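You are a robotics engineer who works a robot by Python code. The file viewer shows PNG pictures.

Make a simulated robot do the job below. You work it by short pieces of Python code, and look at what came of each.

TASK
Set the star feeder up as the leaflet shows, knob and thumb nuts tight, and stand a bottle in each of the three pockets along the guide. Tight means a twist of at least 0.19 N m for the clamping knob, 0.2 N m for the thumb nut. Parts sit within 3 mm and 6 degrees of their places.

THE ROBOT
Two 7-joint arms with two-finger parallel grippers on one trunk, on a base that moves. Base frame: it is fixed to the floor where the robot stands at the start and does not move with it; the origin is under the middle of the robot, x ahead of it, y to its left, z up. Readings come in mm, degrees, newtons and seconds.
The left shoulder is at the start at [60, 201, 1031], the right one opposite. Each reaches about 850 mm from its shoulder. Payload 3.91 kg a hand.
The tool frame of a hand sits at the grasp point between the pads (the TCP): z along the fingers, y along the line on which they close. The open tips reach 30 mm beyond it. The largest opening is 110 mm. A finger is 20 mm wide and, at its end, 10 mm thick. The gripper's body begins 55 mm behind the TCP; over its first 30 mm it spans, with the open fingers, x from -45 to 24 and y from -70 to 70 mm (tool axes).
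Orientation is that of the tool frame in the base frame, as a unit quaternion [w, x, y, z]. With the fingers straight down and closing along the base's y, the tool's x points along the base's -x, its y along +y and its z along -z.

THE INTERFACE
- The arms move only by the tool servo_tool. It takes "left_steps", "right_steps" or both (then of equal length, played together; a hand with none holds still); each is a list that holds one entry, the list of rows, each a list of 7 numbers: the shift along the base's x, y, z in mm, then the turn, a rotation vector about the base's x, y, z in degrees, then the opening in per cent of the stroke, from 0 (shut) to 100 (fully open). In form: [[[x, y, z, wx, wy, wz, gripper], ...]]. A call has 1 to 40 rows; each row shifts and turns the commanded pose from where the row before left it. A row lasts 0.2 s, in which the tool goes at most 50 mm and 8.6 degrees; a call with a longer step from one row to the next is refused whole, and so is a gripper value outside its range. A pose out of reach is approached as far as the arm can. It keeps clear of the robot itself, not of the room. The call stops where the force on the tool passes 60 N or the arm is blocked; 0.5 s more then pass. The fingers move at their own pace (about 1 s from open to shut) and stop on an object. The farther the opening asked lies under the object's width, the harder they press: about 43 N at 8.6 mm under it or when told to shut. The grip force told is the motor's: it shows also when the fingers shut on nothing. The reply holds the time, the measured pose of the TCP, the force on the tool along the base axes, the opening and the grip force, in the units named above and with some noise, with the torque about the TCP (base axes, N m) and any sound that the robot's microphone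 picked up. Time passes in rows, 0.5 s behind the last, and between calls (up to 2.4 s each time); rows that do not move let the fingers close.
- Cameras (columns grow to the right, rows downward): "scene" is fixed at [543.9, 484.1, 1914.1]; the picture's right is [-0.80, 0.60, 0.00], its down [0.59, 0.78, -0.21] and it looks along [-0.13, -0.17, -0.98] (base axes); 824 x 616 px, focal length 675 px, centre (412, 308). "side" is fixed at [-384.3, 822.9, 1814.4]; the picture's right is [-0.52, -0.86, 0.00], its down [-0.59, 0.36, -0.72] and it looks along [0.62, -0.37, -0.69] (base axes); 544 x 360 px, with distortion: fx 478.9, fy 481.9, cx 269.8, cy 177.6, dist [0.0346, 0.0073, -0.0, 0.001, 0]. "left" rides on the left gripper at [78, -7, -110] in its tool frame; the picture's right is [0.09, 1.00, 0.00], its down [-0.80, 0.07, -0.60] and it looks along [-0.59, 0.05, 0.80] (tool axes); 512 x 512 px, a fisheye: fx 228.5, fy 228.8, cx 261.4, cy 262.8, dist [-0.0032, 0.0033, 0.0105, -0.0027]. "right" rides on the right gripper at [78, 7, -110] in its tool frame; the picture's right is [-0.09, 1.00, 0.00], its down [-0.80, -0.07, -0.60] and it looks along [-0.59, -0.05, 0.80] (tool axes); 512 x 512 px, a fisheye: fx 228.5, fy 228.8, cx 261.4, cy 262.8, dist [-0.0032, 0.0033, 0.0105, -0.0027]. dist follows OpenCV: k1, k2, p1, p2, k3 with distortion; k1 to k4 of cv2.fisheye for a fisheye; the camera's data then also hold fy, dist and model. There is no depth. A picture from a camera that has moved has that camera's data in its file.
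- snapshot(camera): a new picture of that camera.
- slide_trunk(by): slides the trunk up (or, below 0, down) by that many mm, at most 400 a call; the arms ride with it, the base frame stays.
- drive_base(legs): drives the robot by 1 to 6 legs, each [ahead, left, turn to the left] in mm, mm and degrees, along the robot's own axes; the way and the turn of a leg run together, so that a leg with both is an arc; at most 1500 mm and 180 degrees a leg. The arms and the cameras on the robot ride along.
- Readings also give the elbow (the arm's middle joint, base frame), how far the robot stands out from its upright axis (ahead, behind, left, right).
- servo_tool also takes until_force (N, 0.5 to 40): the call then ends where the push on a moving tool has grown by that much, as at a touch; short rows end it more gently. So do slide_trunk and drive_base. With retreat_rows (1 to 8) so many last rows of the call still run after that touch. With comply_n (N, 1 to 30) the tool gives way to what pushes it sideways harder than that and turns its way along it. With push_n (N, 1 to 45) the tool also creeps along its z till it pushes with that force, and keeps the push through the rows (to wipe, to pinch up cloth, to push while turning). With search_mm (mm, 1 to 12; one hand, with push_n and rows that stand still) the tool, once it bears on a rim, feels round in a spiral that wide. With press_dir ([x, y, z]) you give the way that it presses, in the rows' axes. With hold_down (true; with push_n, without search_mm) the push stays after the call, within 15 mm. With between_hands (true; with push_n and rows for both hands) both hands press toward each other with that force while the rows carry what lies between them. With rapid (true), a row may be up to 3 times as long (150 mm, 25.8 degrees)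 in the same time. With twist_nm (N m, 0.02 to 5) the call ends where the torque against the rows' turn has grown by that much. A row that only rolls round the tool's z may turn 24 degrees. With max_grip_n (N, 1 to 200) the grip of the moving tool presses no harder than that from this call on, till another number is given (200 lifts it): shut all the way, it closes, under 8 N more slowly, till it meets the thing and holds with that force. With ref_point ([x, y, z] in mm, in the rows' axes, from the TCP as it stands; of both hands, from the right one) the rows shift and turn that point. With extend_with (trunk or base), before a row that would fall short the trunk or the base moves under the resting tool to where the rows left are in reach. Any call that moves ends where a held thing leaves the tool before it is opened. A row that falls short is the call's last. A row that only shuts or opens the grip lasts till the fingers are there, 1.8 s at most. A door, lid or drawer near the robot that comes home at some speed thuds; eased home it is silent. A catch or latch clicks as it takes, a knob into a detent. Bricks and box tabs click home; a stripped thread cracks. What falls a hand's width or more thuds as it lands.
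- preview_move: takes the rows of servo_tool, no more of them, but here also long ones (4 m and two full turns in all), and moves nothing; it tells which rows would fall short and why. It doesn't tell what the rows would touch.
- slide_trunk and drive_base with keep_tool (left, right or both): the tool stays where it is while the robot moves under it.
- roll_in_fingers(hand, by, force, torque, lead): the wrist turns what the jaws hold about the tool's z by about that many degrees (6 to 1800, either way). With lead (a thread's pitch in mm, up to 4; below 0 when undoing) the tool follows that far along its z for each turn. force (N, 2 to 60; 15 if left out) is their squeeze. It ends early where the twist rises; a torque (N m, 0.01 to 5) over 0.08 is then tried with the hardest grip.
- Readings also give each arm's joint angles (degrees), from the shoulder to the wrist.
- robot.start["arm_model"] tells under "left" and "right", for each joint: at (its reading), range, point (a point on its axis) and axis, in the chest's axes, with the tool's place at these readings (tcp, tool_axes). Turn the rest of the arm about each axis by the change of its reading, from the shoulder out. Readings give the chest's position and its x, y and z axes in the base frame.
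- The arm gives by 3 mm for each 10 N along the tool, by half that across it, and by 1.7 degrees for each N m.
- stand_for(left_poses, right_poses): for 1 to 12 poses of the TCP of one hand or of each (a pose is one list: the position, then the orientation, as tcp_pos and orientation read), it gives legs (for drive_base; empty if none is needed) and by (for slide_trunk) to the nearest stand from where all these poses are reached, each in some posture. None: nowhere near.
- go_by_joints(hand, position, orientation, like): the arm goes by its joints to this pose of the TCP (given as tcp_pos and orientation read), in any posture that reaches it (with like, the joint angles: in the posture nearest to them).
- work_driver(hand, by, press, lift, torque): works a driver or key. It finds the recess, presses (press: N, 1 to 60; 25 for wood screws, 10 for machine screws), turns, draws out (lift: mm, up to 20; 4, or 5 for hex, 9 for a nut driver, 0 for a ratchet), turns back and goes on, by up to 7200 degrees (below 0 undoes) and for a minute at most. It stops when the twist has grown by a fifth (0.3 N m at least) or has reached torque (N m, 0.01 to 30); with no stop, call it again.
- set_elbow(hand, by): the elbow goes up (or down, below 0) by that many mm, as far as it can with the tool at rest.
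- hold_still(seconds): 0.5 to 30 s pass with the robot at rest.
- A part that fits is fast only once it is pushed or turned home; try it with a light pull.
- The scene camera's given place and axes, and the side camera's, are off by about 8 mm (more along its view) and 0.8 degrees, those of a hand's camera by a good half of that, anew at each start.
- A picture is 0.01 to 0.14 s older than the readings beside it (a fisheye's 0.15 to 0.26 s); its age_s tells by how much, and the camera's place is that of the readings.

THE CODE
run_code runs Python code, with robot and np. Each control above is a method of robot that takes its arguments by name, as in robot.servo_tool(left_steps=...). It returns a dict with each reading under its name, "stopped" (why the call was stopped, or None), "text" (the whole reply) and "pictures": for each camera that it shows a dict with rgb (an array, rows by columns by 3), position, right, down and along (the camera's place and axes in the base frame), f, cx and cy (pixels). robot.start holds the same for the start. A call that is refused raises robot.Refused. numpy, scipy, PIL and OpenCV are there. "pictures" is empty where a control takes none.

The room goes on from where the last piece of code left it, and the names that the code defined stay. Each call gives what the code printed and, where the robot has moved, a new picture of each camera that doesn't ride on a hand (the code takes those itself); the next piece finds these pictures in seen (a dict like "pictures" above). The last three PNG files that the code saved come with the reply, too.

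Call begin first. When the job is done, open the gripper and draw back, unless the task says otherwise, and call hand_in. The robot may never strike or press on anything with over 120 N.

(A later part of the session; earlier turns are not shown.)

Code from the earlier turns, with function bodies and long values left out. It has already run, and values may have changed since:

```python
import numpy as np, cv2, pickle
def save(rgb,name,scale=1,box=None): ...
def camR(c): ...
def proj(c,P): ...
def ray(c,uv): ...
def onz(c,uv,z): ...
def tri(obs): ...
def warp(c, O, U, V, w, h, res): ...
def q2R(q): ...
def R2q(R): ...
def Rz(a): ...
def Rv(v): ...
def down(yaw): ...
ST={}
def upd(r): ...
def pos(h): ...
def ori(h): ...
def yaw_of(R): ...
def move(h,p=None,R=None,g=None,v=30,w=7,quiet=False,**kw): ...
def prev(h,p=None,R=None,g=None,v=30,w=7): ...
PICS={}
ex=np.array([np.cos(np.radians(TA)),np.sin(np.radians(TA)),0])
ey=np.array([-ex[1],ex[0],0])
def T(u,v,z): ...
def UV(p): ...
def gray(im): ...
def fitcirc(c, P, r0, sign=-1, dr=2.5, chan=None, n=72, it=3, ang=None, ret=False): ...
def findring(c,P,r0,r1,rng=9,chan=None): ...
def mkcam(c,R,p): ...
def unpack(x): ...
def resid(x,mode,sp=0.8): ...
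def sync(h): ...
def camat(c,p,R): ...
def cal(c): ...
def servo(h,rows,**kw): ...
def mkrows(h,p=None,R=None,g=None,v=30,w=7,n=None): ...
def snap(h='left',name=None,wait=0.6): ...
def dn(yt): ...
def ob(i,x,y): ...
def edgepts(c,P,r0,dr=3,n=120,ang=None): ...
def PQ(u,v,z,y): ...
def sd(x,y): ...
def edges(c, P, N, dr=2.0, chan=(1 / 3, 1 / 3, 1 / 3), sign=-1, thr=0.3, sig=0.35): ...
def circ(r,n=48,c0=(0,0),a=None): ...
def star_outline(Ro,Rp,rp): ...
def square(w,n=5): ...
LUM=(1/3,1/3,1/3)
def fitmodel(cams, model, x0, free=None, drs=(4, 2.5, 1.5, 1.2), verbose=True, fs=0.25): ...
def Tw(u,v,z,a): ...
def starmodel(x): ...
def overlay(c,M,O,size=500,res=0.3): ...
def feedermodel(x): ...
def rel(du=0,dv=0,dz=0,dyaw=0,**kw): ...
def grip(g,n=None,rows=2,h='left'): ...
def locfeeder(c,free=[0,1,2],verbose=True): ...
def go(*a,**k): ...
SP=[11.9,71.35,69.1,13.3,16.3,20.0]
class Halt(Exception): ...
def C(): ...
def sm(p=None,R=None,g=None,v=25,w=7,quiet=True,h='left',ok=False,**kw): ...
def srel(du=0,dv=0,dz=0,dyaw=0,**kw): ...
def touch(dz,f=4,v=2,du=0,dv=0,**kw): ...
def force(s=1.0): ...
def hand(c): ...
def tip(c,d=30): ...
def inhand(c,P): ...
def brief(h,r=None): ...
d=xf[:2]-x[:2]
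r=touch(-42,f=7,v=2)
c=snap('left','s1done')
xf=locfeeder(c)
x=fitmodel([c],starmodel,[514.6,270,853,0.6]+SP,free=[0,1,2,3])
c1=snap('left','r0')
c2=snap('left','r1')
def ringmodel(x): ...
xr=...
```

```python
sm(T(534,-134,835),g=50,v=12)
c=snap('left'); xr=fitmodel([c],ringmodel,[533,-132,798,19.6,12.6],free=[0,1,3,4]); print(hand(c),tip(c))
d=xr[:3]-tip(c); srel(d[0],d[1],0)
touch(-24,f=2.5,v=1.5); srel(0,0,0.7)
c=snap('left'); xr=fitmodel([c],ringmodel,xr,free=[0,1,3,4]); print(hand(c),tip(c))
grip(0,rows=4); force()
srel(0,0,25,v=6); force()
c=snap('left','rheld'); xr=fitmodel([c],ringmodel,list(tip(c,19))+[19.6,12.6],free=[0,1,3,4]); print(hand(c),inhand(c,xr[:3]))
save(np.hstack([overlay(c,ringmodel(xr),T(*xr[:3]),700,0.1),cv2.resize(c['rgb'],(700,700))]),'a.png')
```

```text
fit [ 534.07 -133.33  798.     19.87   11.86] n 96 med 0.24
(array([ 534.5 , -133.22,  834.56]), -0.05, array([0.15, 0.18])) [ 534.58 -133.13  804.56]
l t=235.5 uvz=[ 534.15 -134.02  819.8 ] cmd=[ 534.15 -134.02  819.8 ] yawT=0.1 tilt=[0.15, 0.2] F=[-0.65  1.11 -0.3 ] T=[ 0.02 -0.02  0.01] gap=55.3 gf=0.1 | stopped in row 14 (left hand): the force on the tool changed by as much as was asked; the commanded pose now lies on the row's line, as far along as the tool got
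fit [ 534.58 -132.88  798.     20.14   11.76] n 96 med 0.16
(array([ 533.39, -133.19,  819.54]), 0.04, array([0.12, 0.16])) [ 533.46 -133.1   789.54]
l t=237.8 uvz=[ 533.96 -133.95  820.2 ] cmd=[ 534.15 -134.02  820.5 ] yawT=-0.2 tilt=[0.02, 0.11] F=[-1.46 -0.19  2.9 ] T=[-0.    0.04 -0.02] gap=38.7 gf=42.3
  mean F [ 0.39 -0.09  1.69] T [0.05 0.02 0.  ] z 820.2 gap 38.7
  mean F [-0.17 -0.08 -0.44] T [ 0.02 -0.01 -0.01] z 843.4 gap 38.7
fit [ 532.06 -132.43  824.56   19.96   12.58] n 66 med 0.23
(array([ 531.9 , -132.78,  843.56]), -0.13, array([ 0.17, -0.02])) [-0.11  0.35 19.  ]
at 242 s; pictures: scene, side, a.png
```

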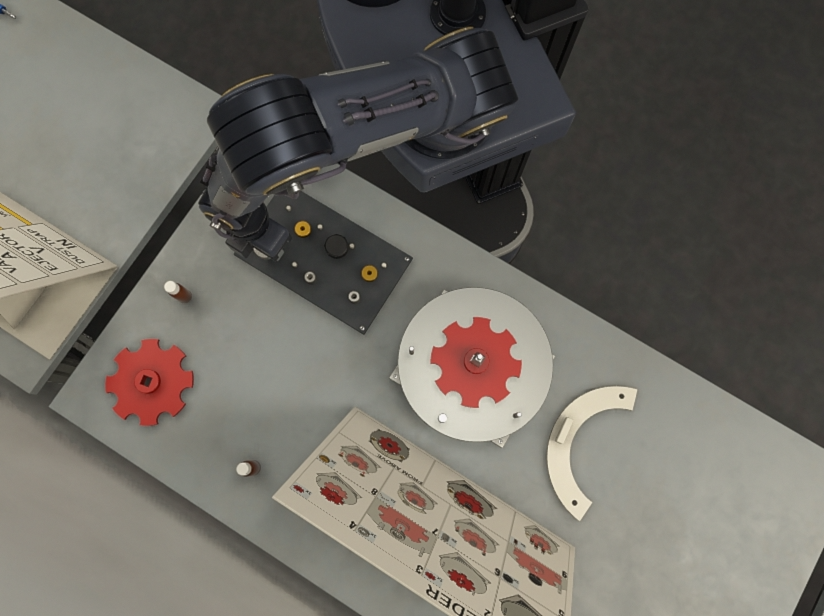

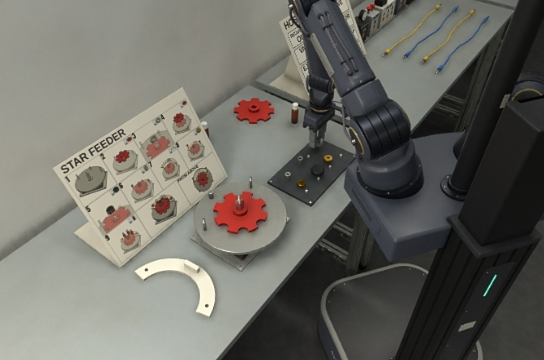

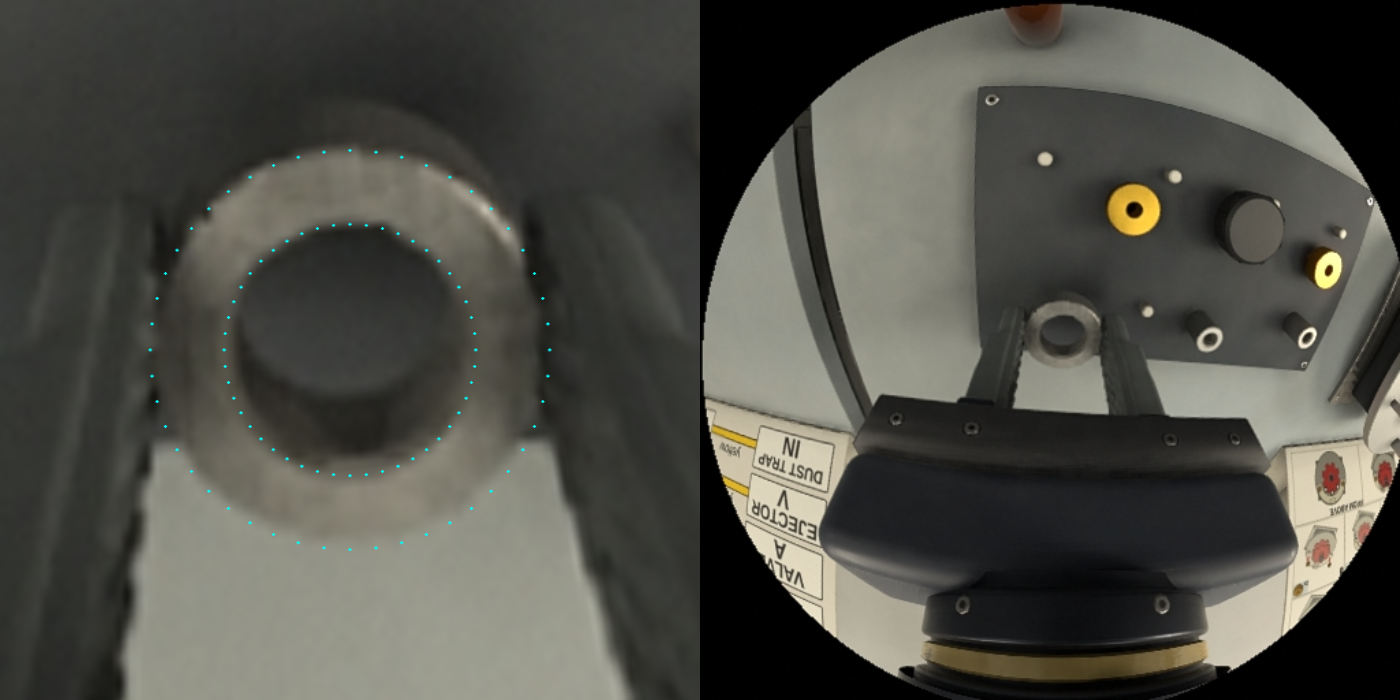

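```python
sm(T(535,-110,880),v=14); sm(T(525,100,955),dn(-20),v=18,w=4); sm(T(514.6,270,955),dn(-20),v=18)
def locstar(c,z,verbose=True):
    return fitmodel([c],lambda x:starmodel(x)[:1],[514.6,270,z,0.7]+SP,free=[0,1,2,3],verbose=verbose)
def axis_err(c,xy,off,z):
    P=UV(c['hp']+c['hR']@np.array(off)); return np.array(xy[:2])-P[:2]
c=snap('left','rhov'); xf=locfeeder(c); xs=locstar(c,854); d=axis_err(c,(xf[:2]+xs[:2])/2,[0.5,0.3,31],0); print(hand(c),d)
srel(d[0],d[1],0); r=touch(-24,f=4,v=3)
c=snap('left'); xf=locfeeder(c); xs=locstar(c,854); d=axis_err(c,(xf[:2]+xs[:2])/2,[0.5,0.3,31],0); print(hand(c),d)
save(c['rgb'],'a.png',2)
if not r['stopped']:
    srel(d[0],d[1],0); touch(-40,f=5,v=2); force()
    c=snap('left'); save(c['rgb'],'b.png',2)
```

```text
fit [515.01 269.87 839.6    0.6  122.9 ] n 73 med 0.14
fit [514.3  269.47 854.42   0.81  11.9   71.35  69.1   13.3   16.3   20.  ] n 54 med 0.06
(array([513.23, 270.79, 952.74]), -20.0, array([-0.11, -0.35])) [ 1.85 -1.38]
l t=254.8 uvz=[515.49 269.14 929.2 ] cmd=[516.45 268.62 931.  ] yawT=-20.0 tilt=[-0.08, -0.21] F=[ 1.09  0.33 -1.3 ] T=[0.04 0.03 0.  ] gap=38.7 gf=42.5
fit [515.08 269.24 839.35   0.6  122.9 ] n 71 med 0.18
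fit [514.53 268.9  854.16   0.87  11.9   71.35  69.1   13.3   16.3   20.  ] n 66 med 0.08
(array([514.63, 268.47, 928.46]), -19.95, array([-0.24, -0.35])) [0.67 0.34]
l t=260.0 uvz=[514.92 269.89 897.4 ] cmd=[514.92 269.89 897.4 ] yawT=-20.0 tilt=[-0.23, -0.28] F=[-2.18 -0.66  1.8 ] T=[-0.    0.02 -0.01] gap=38.7 gf=42.3 | stopped in row 18 (left hand): the force on the tool changed by as much as was asked; the commanded pose now lies on the row's line, as far along as the tool got
  mean F [-2.11  1.2   1.09] T [0.05 0.02 0.  ] z 897.4 gap 38.7
at 262 s; pictures: scene, side, a.png, b.png
```

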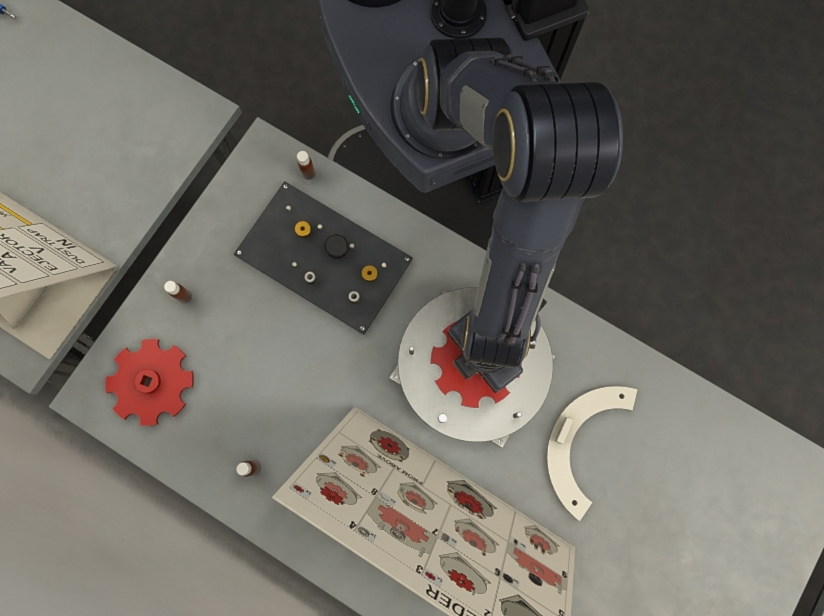

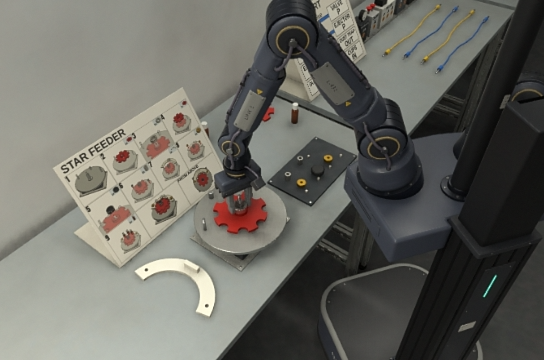

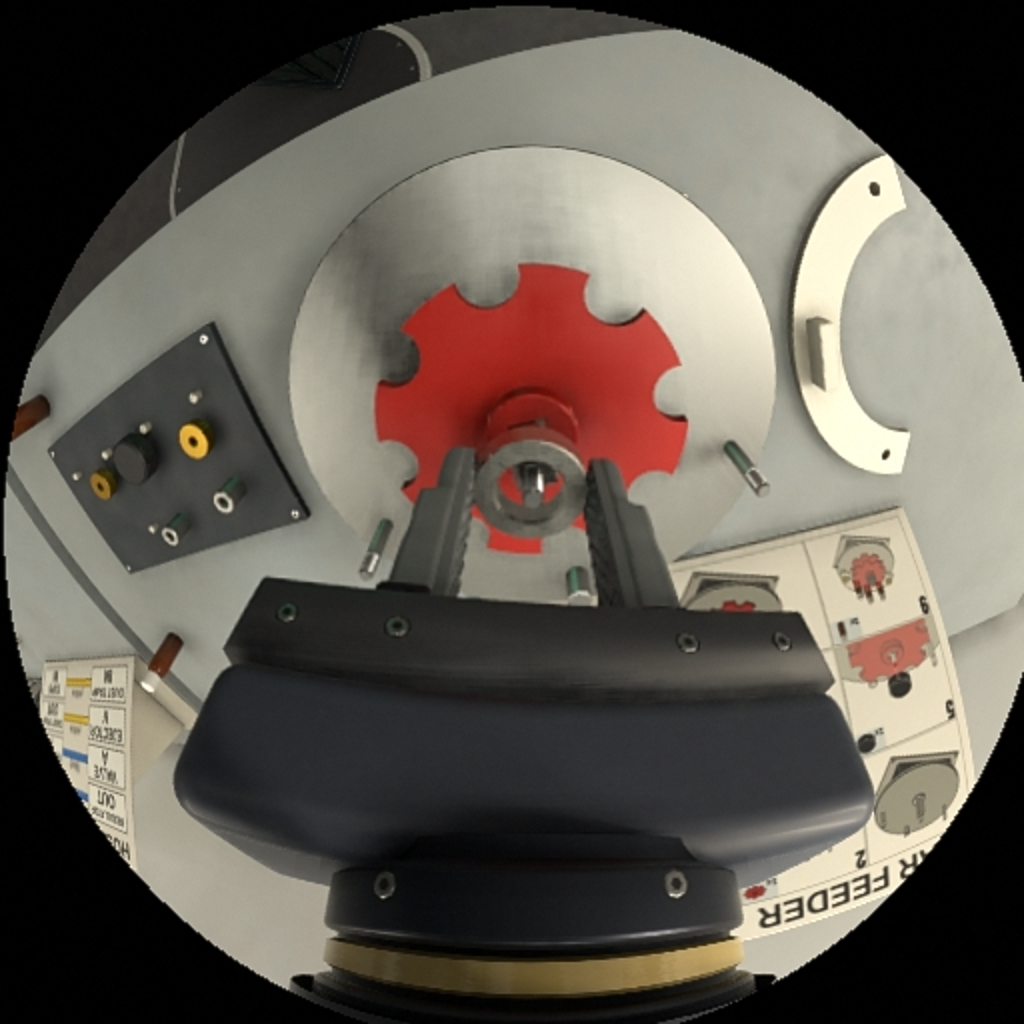

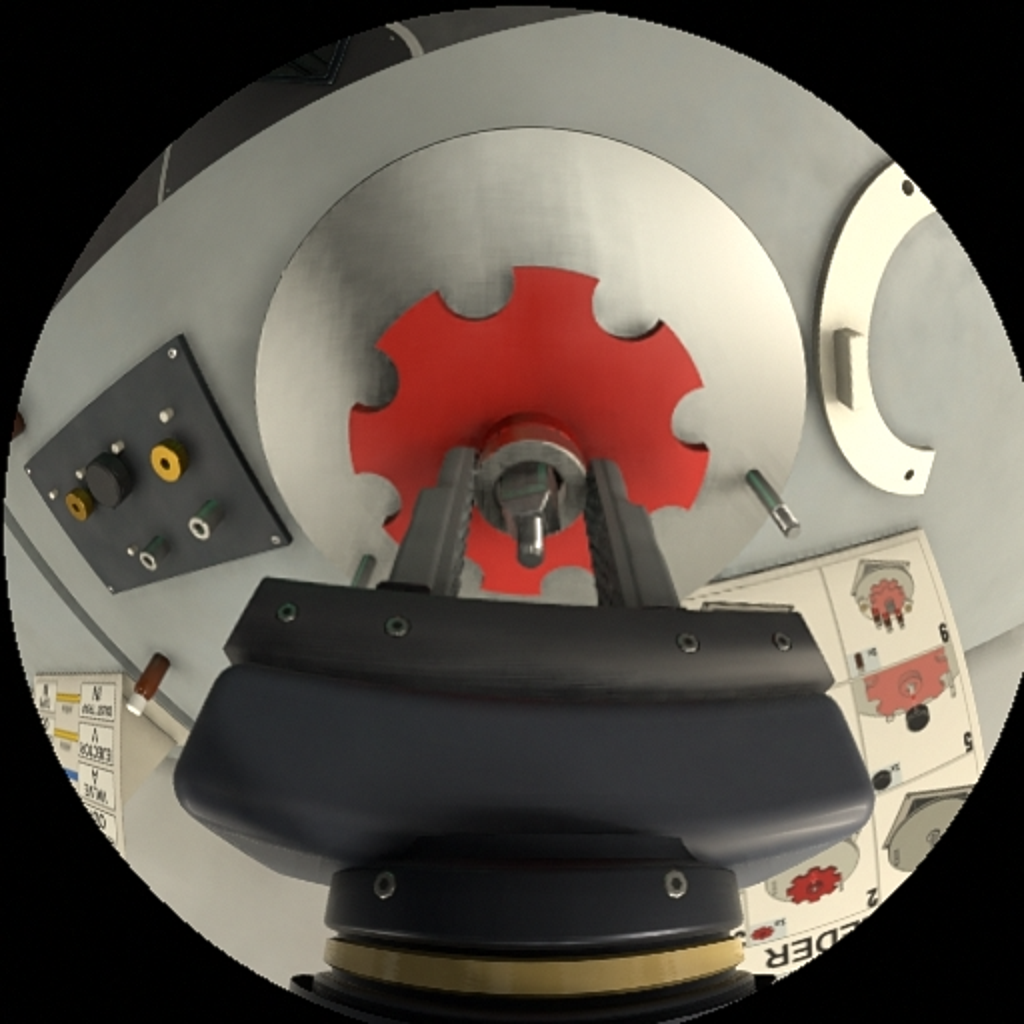

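```python
grip(50,rows=3); srel(0,0,62,v=15)
c=snap('left','ringdone'); save(c['rgb'],'b.png',2)
sm(T(640,0,960),dn(0),g=55); sm(T(824,-174,930),dn(13.3)); sm(T(824,-174,880))
c=snap('left'); x=fitmodel([c],starmodel,[824,-174,788,13.3]+SP,free=[0,1,2,3]); print(hand(c),tip(c),ST['left_joint angles'])
d=x[:3]-tip(c); srel(d[0],d[1],-48,x[3]-hand(c)[1],v=12)
c=snap('left'); x=fitmodel([c],starmodel,x,free=[0,1,2,3]); print(hand(c),tip(c))
d=x[:3]-tip(c); print(d)
srel(d[0],d[1],0); touch(d[2]-3,f=2.5,v=1.5); srel(0,0,0.5)
grip(0,rows=4); force()
srel(0,0,7,v=2)
c=snap('left'); x=fitmodel([c],starmodel,list(tip(c,30))+[13.3]+SP,free=[0,1,2,3]); print(hand(c),inhand(c,x[:3]))
srel(-40,60,0,v=14); srel(0,0,0,quiet=False)
c=snap('left'); x=fitmodel([c],starmodel,list(tip(c,30))+[13.3]+SP,free=[0,1,2,3]); print(hand(c),inhand(c,x[:3])); force()
save(np.hstack([overlay(c,starmodel(x),T(*x[:3]),550),cv2.resize(c['rgb'],(550,550))]),'a.png')
```

```text
l t=262.8 uvz=[515.53 267.84 897.5 ] cmd=[514.92 269.89 897.4 ] yawT=-20.0 tilt=[-0.33, -0.24] F=[-0.4   0.37  0.7 ] T=[-0.03 -0.01  0.  ] gap=54.4 gf=0.0
fit [ 824.45 -175.72  789.03   13.32   11.9    71.35   69.1    13.3    16.3    20.  ] n 119 med 0.1
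(array([ 824.3 , -175.86,  879.73]), 13.06, array([-0.3 ,  0.32])) [ 824.15 -175.69  849.73] [13.6, 72.5, 5.6, 35.8, -26.8, 69.8, 44.7]
fit [ 825.62 -174.85  788.73   13.32   11.9    71.35   69.1    13.3    16.3    20.  ] n 104 med 0.08
(array([ 825.68, -173.9 ,  832.03]), 13.01, array([-0.35,  0.28])) [ 825.5  -173.75  802.03]
[  0.13  -1.1  -13.3 ]
l t=280.6 uvz=[ 824.51 -176.5   817.8 ] cmd=[ 824.51 -176.5   817.8 ] yawT=13.1 tilt=[-0.32, 0.37] F=[-0.58  0.44 -0.2 ] T=[-0.   -0.01 -0.02] gap=60.8 gf=0.1 | stopped in row 11 (left hand): the force on the tool changed by as much as was asked; the commanded pose now lies on the row's line, as far along as the tool got
l t=282.6 uvz=[ 824.25 -176.08  817.9 ] cmd=[ 824.51 -176.5   818.3 ] yawT=13.1 tilt=[-0.09, 0.35] F=[-0.04 -0.09  1.4 ] T=[ 0.2   0.12 -0.04] gap=38.7 gf=43.3
  mean F [-0.39  0.02 -0.13] T [-0.01 -0.12 -0.01] z 817.9 gap 38.7
fit [ 824.79 -176.03  794.63   13.09   11.9    71.35   69.1    13.3    16.3    20.  ] n 91 med 0.09
(array([ 824.39, -176.46,  824.57]), 13.04, array([-0.05,  0.27])) [-0.48  0.18 29.94]
l t=288.1 uvz=[ 784.83 -117.46  825.6 ] cmd=[ 784.51 -116.5   825.3 ] yawT=13.1 tilt=[-0.1, 0.24] F=[ 0.19 -0.07 -1.6 ] T=[ 0.01 -0.04  0.02] gap=38.7 gf=43.4
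fit [ 784.15 -116.09  795.34   13.15   11.9    71.35   69.1    13.3    16.3    20.  ] n 87 med 0.08
(array([ 783.73, -116.56,  825.35]), 13.1, array([-0.1 ,  0.29])) [-0.53  0.2  30.01]
  mean F [ 0.14 -0.09 -1.8 ] T [-0.01 -0.02  0.04] z 825.6 gap 38.7
at 290 s; pictures: scene, side, b.png, a.png
```

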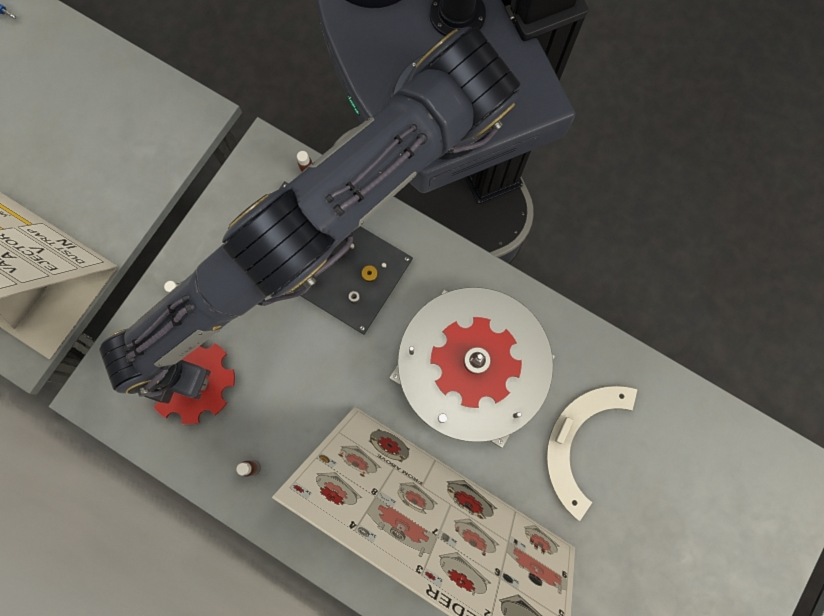

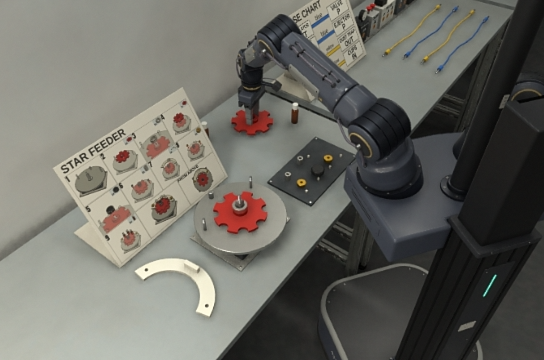

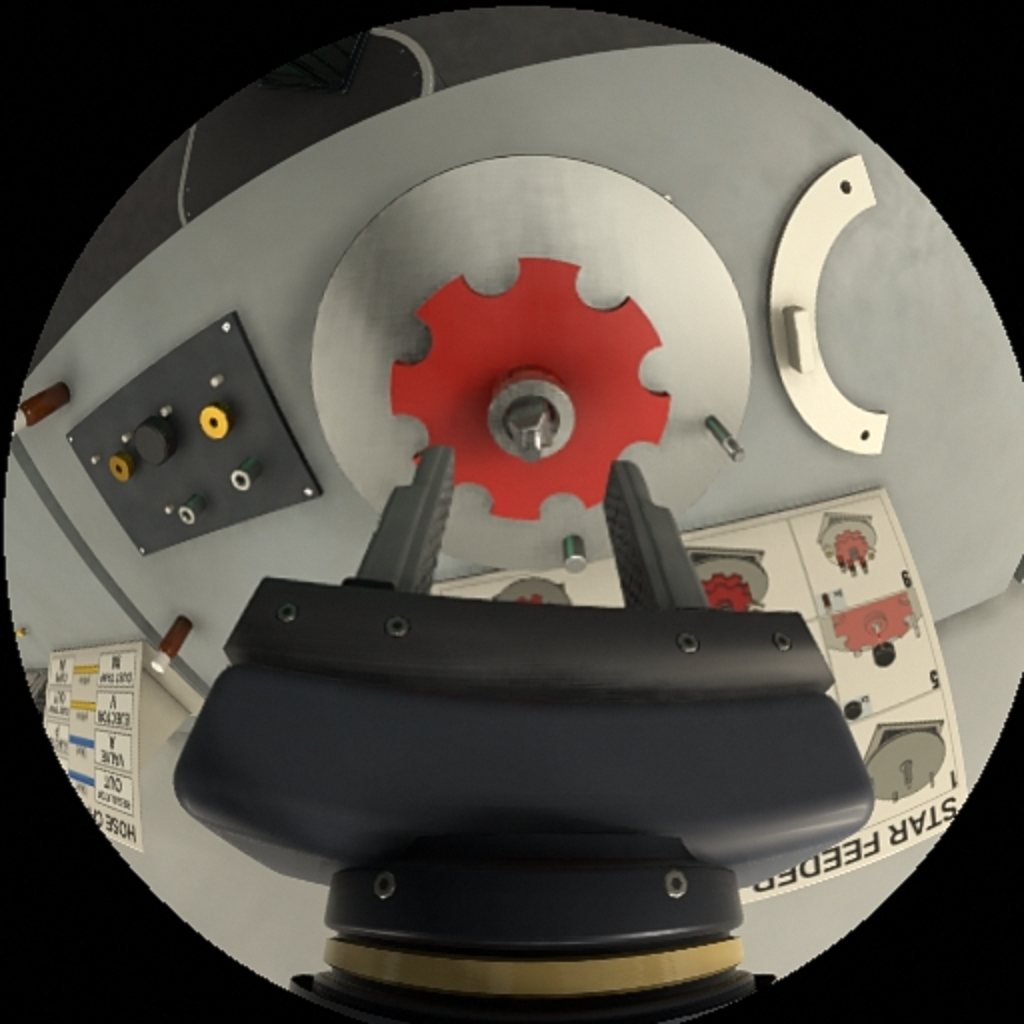

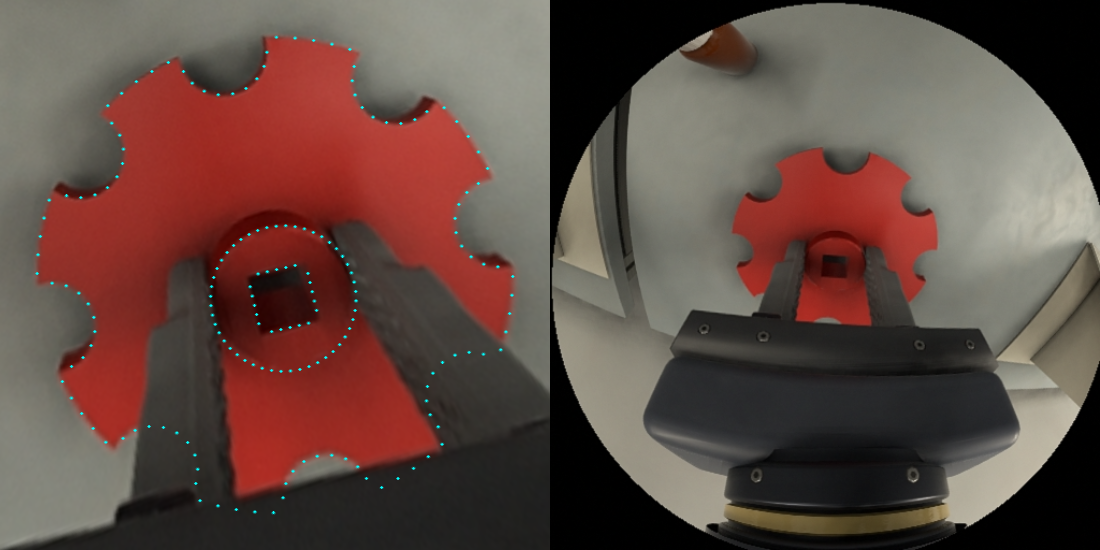

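```python
sm(T(680,0,835),dn(5),v=14,w=4)
sm(T(650,30,860),dn(0.6),v=12,w=4)
sm(T(620,60,960),v=14,w=4)
sm(T(514.6,270,960),v=14,quiet=False)
def meas():
    c=snap('left'); xf=locfeeder(c); x=fitmodel([c],starmodel,list(tip(c,30))+[0.6]+SP,free=[0,1,2,3]); d=xf[:2]-x[:2]; print(hand(c),inhand(c,x[:3]),d); return c,xf,x,d
c,xf,x,d=meas()
srel(d[0],d[1],0,0.75-x[3]); r=touch(-24,f=4,v=3)
c,xf,x,d=meas()
save(np.hstack([overlay(c,feedermodel(xf),T(*xf[:3]),700,0.4),cv2.resize(c['rgb'],(700,700))]),'a.png')
if not r['stopped']:
    srel(d[0],d[1],0,0.75-x[3])
    r=touch(-26,f=6,v=1.5); force()
    c,xf,x,d=meas(); save(c['rgb'],'b.png',2)
```

```text
l t=302.7 uvz=[516.57 269.16 960.6 ] cmd=[514.6 270.  960. ] yawT=1.0 tilt=[0.3, -0.29] F=[-0.13 -0.06 -2.  ] T=[ 0.03 -0.01 -0.01] gap=38.7 gf=43.0
fit [514.42 269.38 840.3    0.6  122.9 ] n 67 med 0.07
fit [516.74 269.07 930.18   1.36  11.9   71.35  69.1   13.3   16.3   20.  ] n 78 med 0.14
(array([515.95, 269.12, 960.51]), 1.03, array([ 0.27, -0.3 ])) [-0.65  0.1  30.34] [-2.32  0.3 ]
l t=306.0 uvz=[513.74 270.99 935.8 ] cmd=[512.28 270.3  936.  ] yawT=0.3 tilt=[0.07, -0.25] F=[ 0.51 -0.62 -0.5 ] T=[0.01 0.02 0.  ] gap=38.7 gf=43.0
fit [514.69 269.97 840.33   0.6  122.9 ] n 70 med 0.08
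fit [514.12 270.68 905.49   0.57  11.9   71.35  69.1   13.3   16.3   20.  ] n 90 med 0.16
(array([513.4 , 270.74, 935.81]), 0.28, array([ 0.12, -0.29])) [-0.65  0.08 30.33] [ 0.58 -0.71]
l t=310.8 uvz=[514.02 270.35 917.4 ] cmd=[514.02 270.35 917.4 ] yawT=0.3 tilt=[0.07, -0.25] F=[-0.55 -0.32 -2.  ] T=[0.02 0.05 0.01] gap=38.7 gf=43.2 | stopped in row 16 (left hand): the force on the tool changed by as much as was asked; the commanded pose now lies on the row's line, as far along as the tool got
  mean F [-0.53 -0.27 -1.62] T [-0.03  0.02  0.01] z 917.4 gap 38.7
fit [514.93 270.04 840.18   0.6  122.9 ] n 64 med 0.07
fit [514.43 269.63 886.29   0.52  11.9   71.35  69.1   13.3   16.3   20.  ] n 91 med 0.18
(array([513.81, 269.73, 916.51]), 0.25, array([ 0.11, -0.27])) [-0.57  0.04 30.21] [0.5  0.41]
at 312 s; pictures: scene, side, a.png, b.png
```

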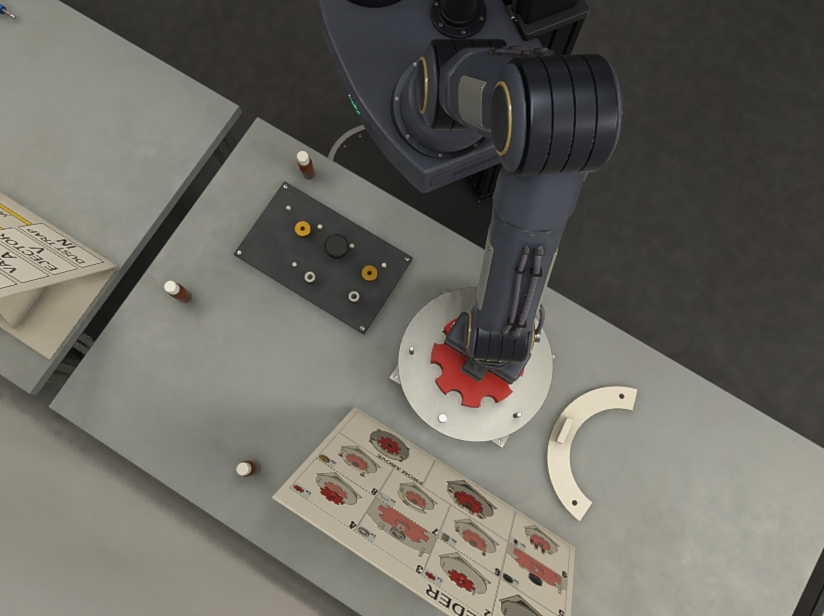

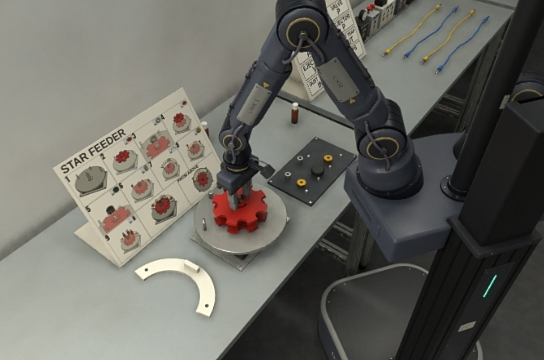

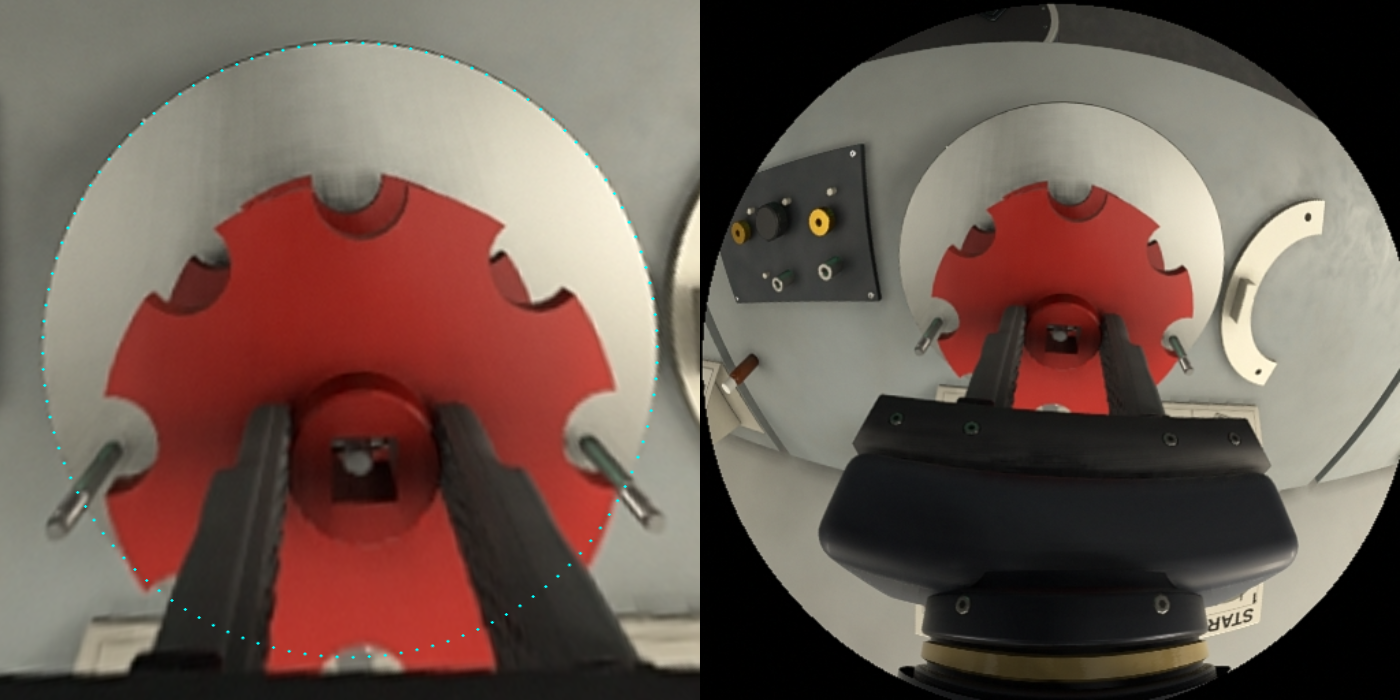

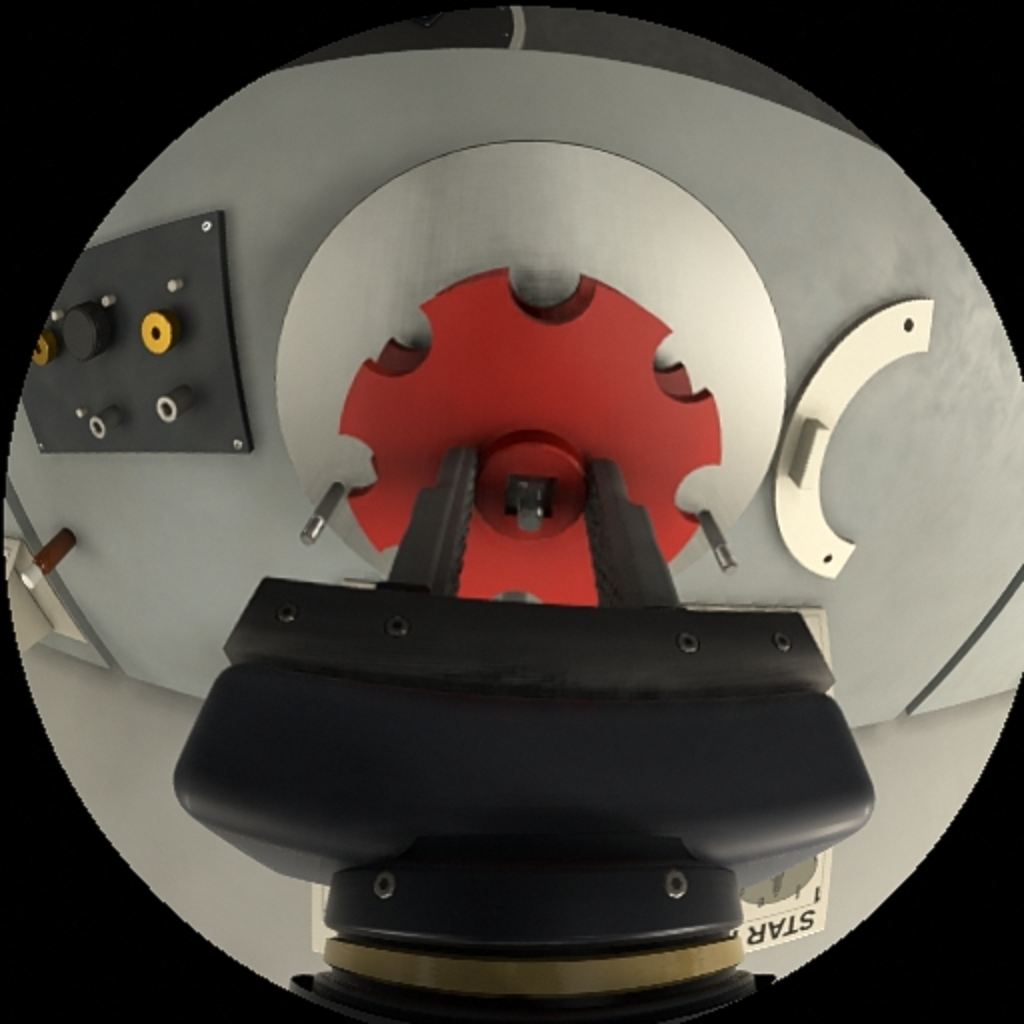

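```python
grip(55,rows=3); srel(0,0,45,v=15)
c=snap('left','s2done'); xf=locfeeder(c); xs=locstar(c,886)
sm(T(540,100,960)); sm(T(545,-30,870),dn(0))
snap('left','k0'); print(ST['left_joint angles'])
sm(T(490,-35,870),dn(0)); snap('left','k1'); print(ST['left_joint angles'])
sm(T(470,-35,880),dn(-45)); snap('left','k2'); print(ST['left_joint angles'])
sm(T(465,-90,880),dn(-90)); snap('left','k3'); print(ST['left_joint angles'])
sm(T(470,20,875),dn(-90)); snap('left','k4'); print(ST['left_joint angles'])
ks=['k0','k1','k2','k3','k4','r1']
save(np.vstack([np.hstack([warp(PICS[k],T(463,-35,810),ey,ex,400,400,0.2) for k in ks[i*3:i*3+3]]) for i in range(2)]),'a.png')
ims=[PICS[k]['rgb'][:300] for k in ks]
save(np.vstack([np.hstack(ims[i*3:i*3+3]) for i in range(2)]),'b.png',1.25)
```

```text
l t=313.3 uvz=[513.75 269.92 917.1 ] cmd=[514.02 270.35 917.4 ] yawT=0.2 tilt=[0.07, -0.25] F=[-0.05 -0.41  0.6 ] T=[ 0.02 -0.02 -0.02] gap=61.1 gf=0.6
fit [513.86 269.38 840.05   0.6  122.9 ] n 73 med 0.08
fit [513.38 269.15 886.52   0.38  11.9   71.35  69.1   13.3   16.3   20.  ] n 76 med 0.12
[15.2, 36.5, -3.4, 123.9, -53.1, 21.2, 67.3]
[1.8, 36.9, -14.0, 133.6, -63.3, 12.3, 84.4]
[5.9, 33.8, -6.3, 137.4, -74.1, 16.6, 51.6]
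[6.2, 38.6, 6.4, 132.6, -71.6, 25.3, 13.4]
[20.5, 30.5, -4.2, 140.5, -87.6, 16.0, 7.3]
at 332 s; pictures: scene, side, a.png, b.png
```

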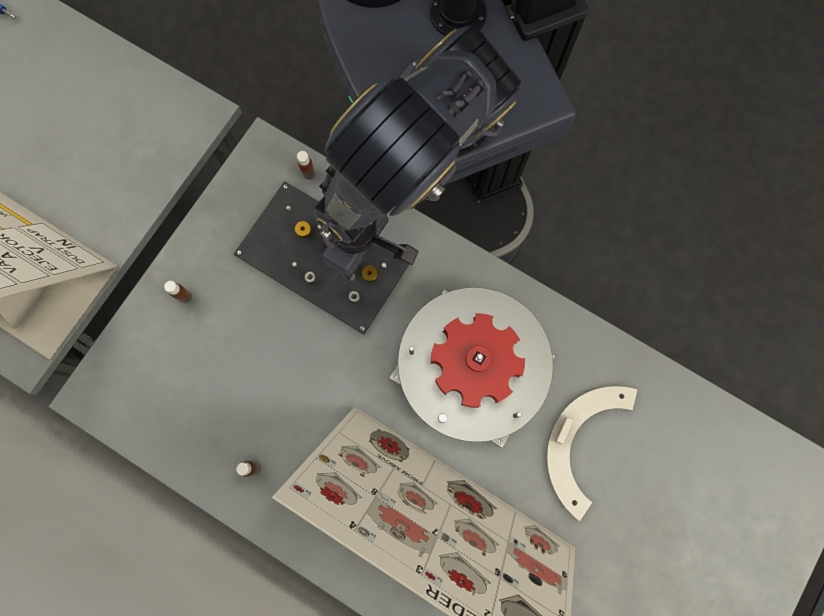

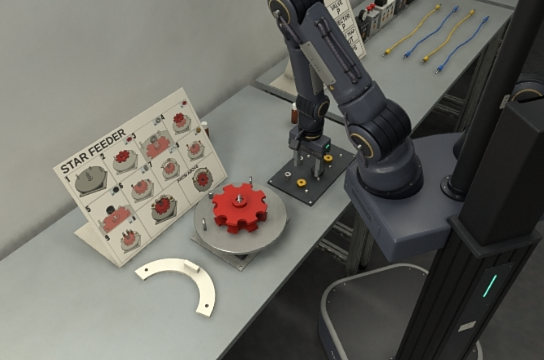

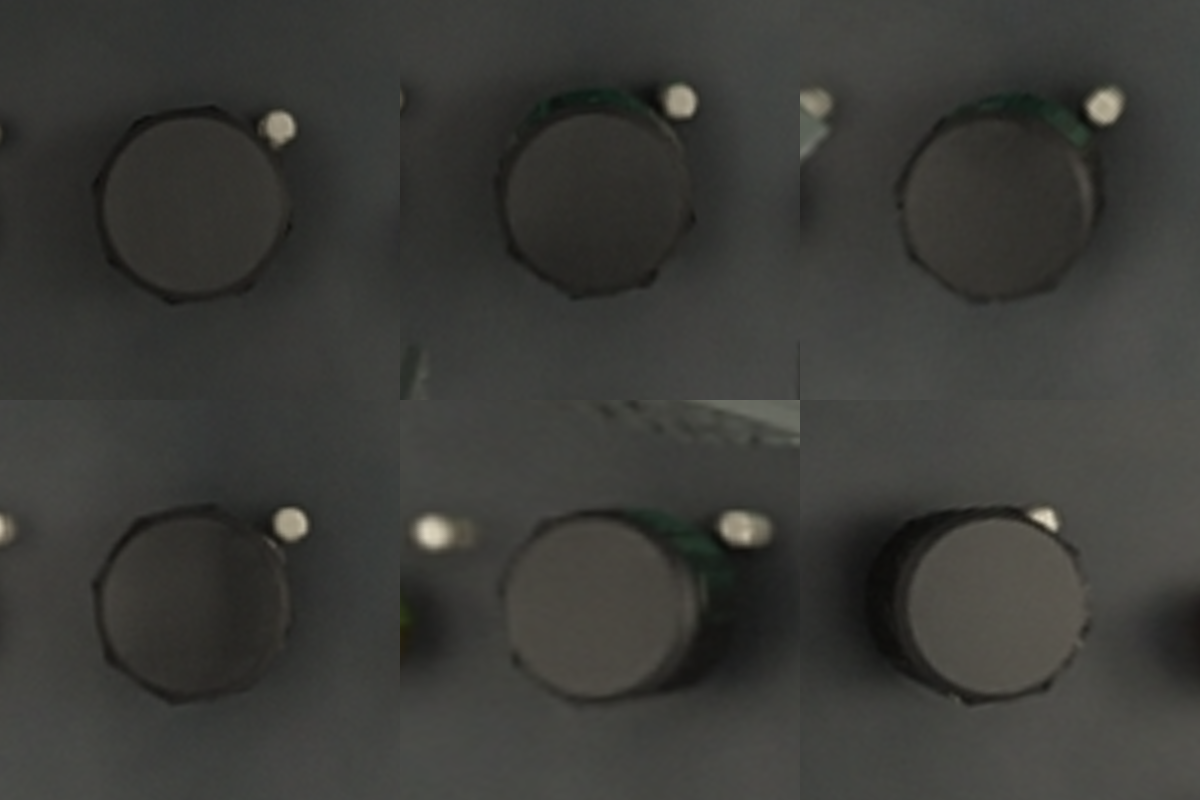

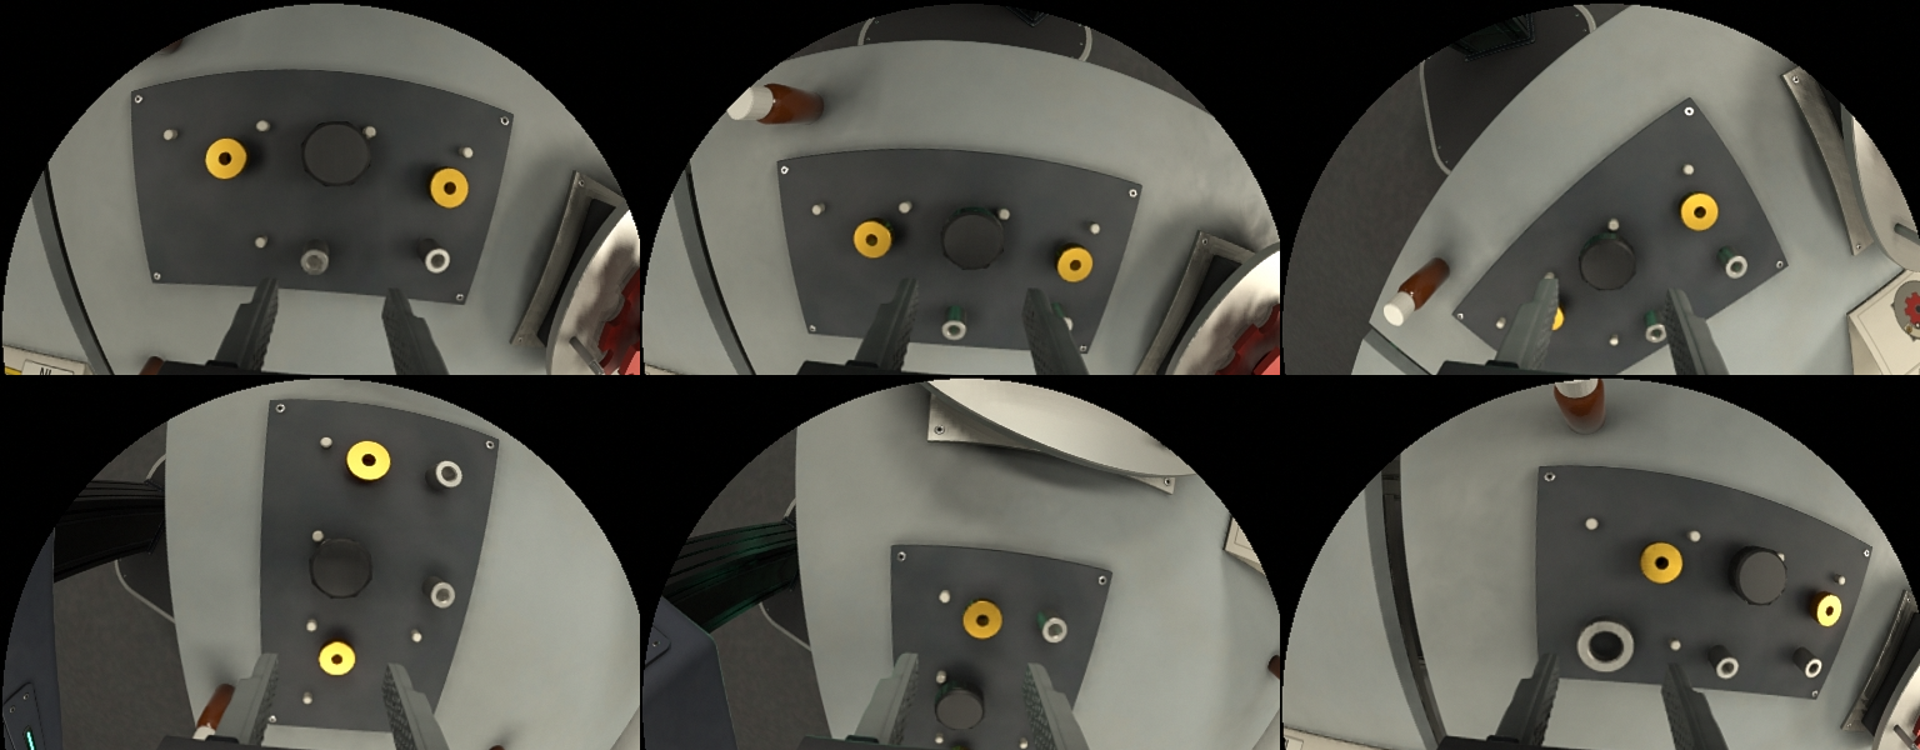

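```python
def topmodel(ch=LUM,sg=-1):
    def m(x):
        f=Tw(x[0],x[1],x[2],0); return [f(*circ(x[3]))+(ch,sg,0)]
    return m
xk=fitmodel([PICS[k] for k in ks],topmodel(),[464,-36,811,18],drs=(2,1.5,1.2))
YEL=(1,.5,-1.2)
allv=[PICS[k] for k in ['k0','k1','k2','k3','k4','r0','r1','rheld','t1','t2','t3','t4','t6','t7']]
xn1=fitmodel(allv,topmodel(YEL),[469,-102,804,13]); xn2=fitmodel(allv,topmodel(YEL),[473.5,36.4,804,13])
xl1=fitmodel(allv,topmodel(),[533.4,-42.7,810,8.5],drs=(2.5,1.5,1.2)); xl2=fitmodel(allv,topmodel(),[522,37.6,810,8.5],drs=(2.5,1.5,1.2))
sm(T(464,-36,875),dn(-35),g=50); sm(T(464,-36,850),v=10)
c=snap('left','k5'); x=fitmodel([c],topmodel(),xk,free=[0,1,3],drs=(2.5,1.5,1.2)); print(hand(c),tip(c),ST['left_joint angles'])
save(np.hstack([overlay(c,topmodel()(x),T(*x[:3]),700,0.1),cv2.resize(c['rgb'],(700,700))]),'a.png')
```

```text
fit [464.14 -36.33 810.57  17.49] n 235 med 0.21
fit [ 469.1  -103.5   802.69   13.12] n 592 med 0.38
fit [473.6   36.82 802.71  13.19] n 672 med 0.39
fit [534.1  -43.34 808.91   8.72] n 644 med 0.41
fit [522.69  38.1  808.95   8.63] n 637 med 0.36
fit [464.3  -35.8  810.57  17.24] n 24 med 0.16
(array([463.  , -36.21, 848.86]), -35.11, array([0.29, 0.04])) [463.16 -36.19 818.86] [8.6, 41.2, -4.8, 136.9, -99.0, 16.7, 86.2]
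at 337 s; pictures: scene, side, a.png
```

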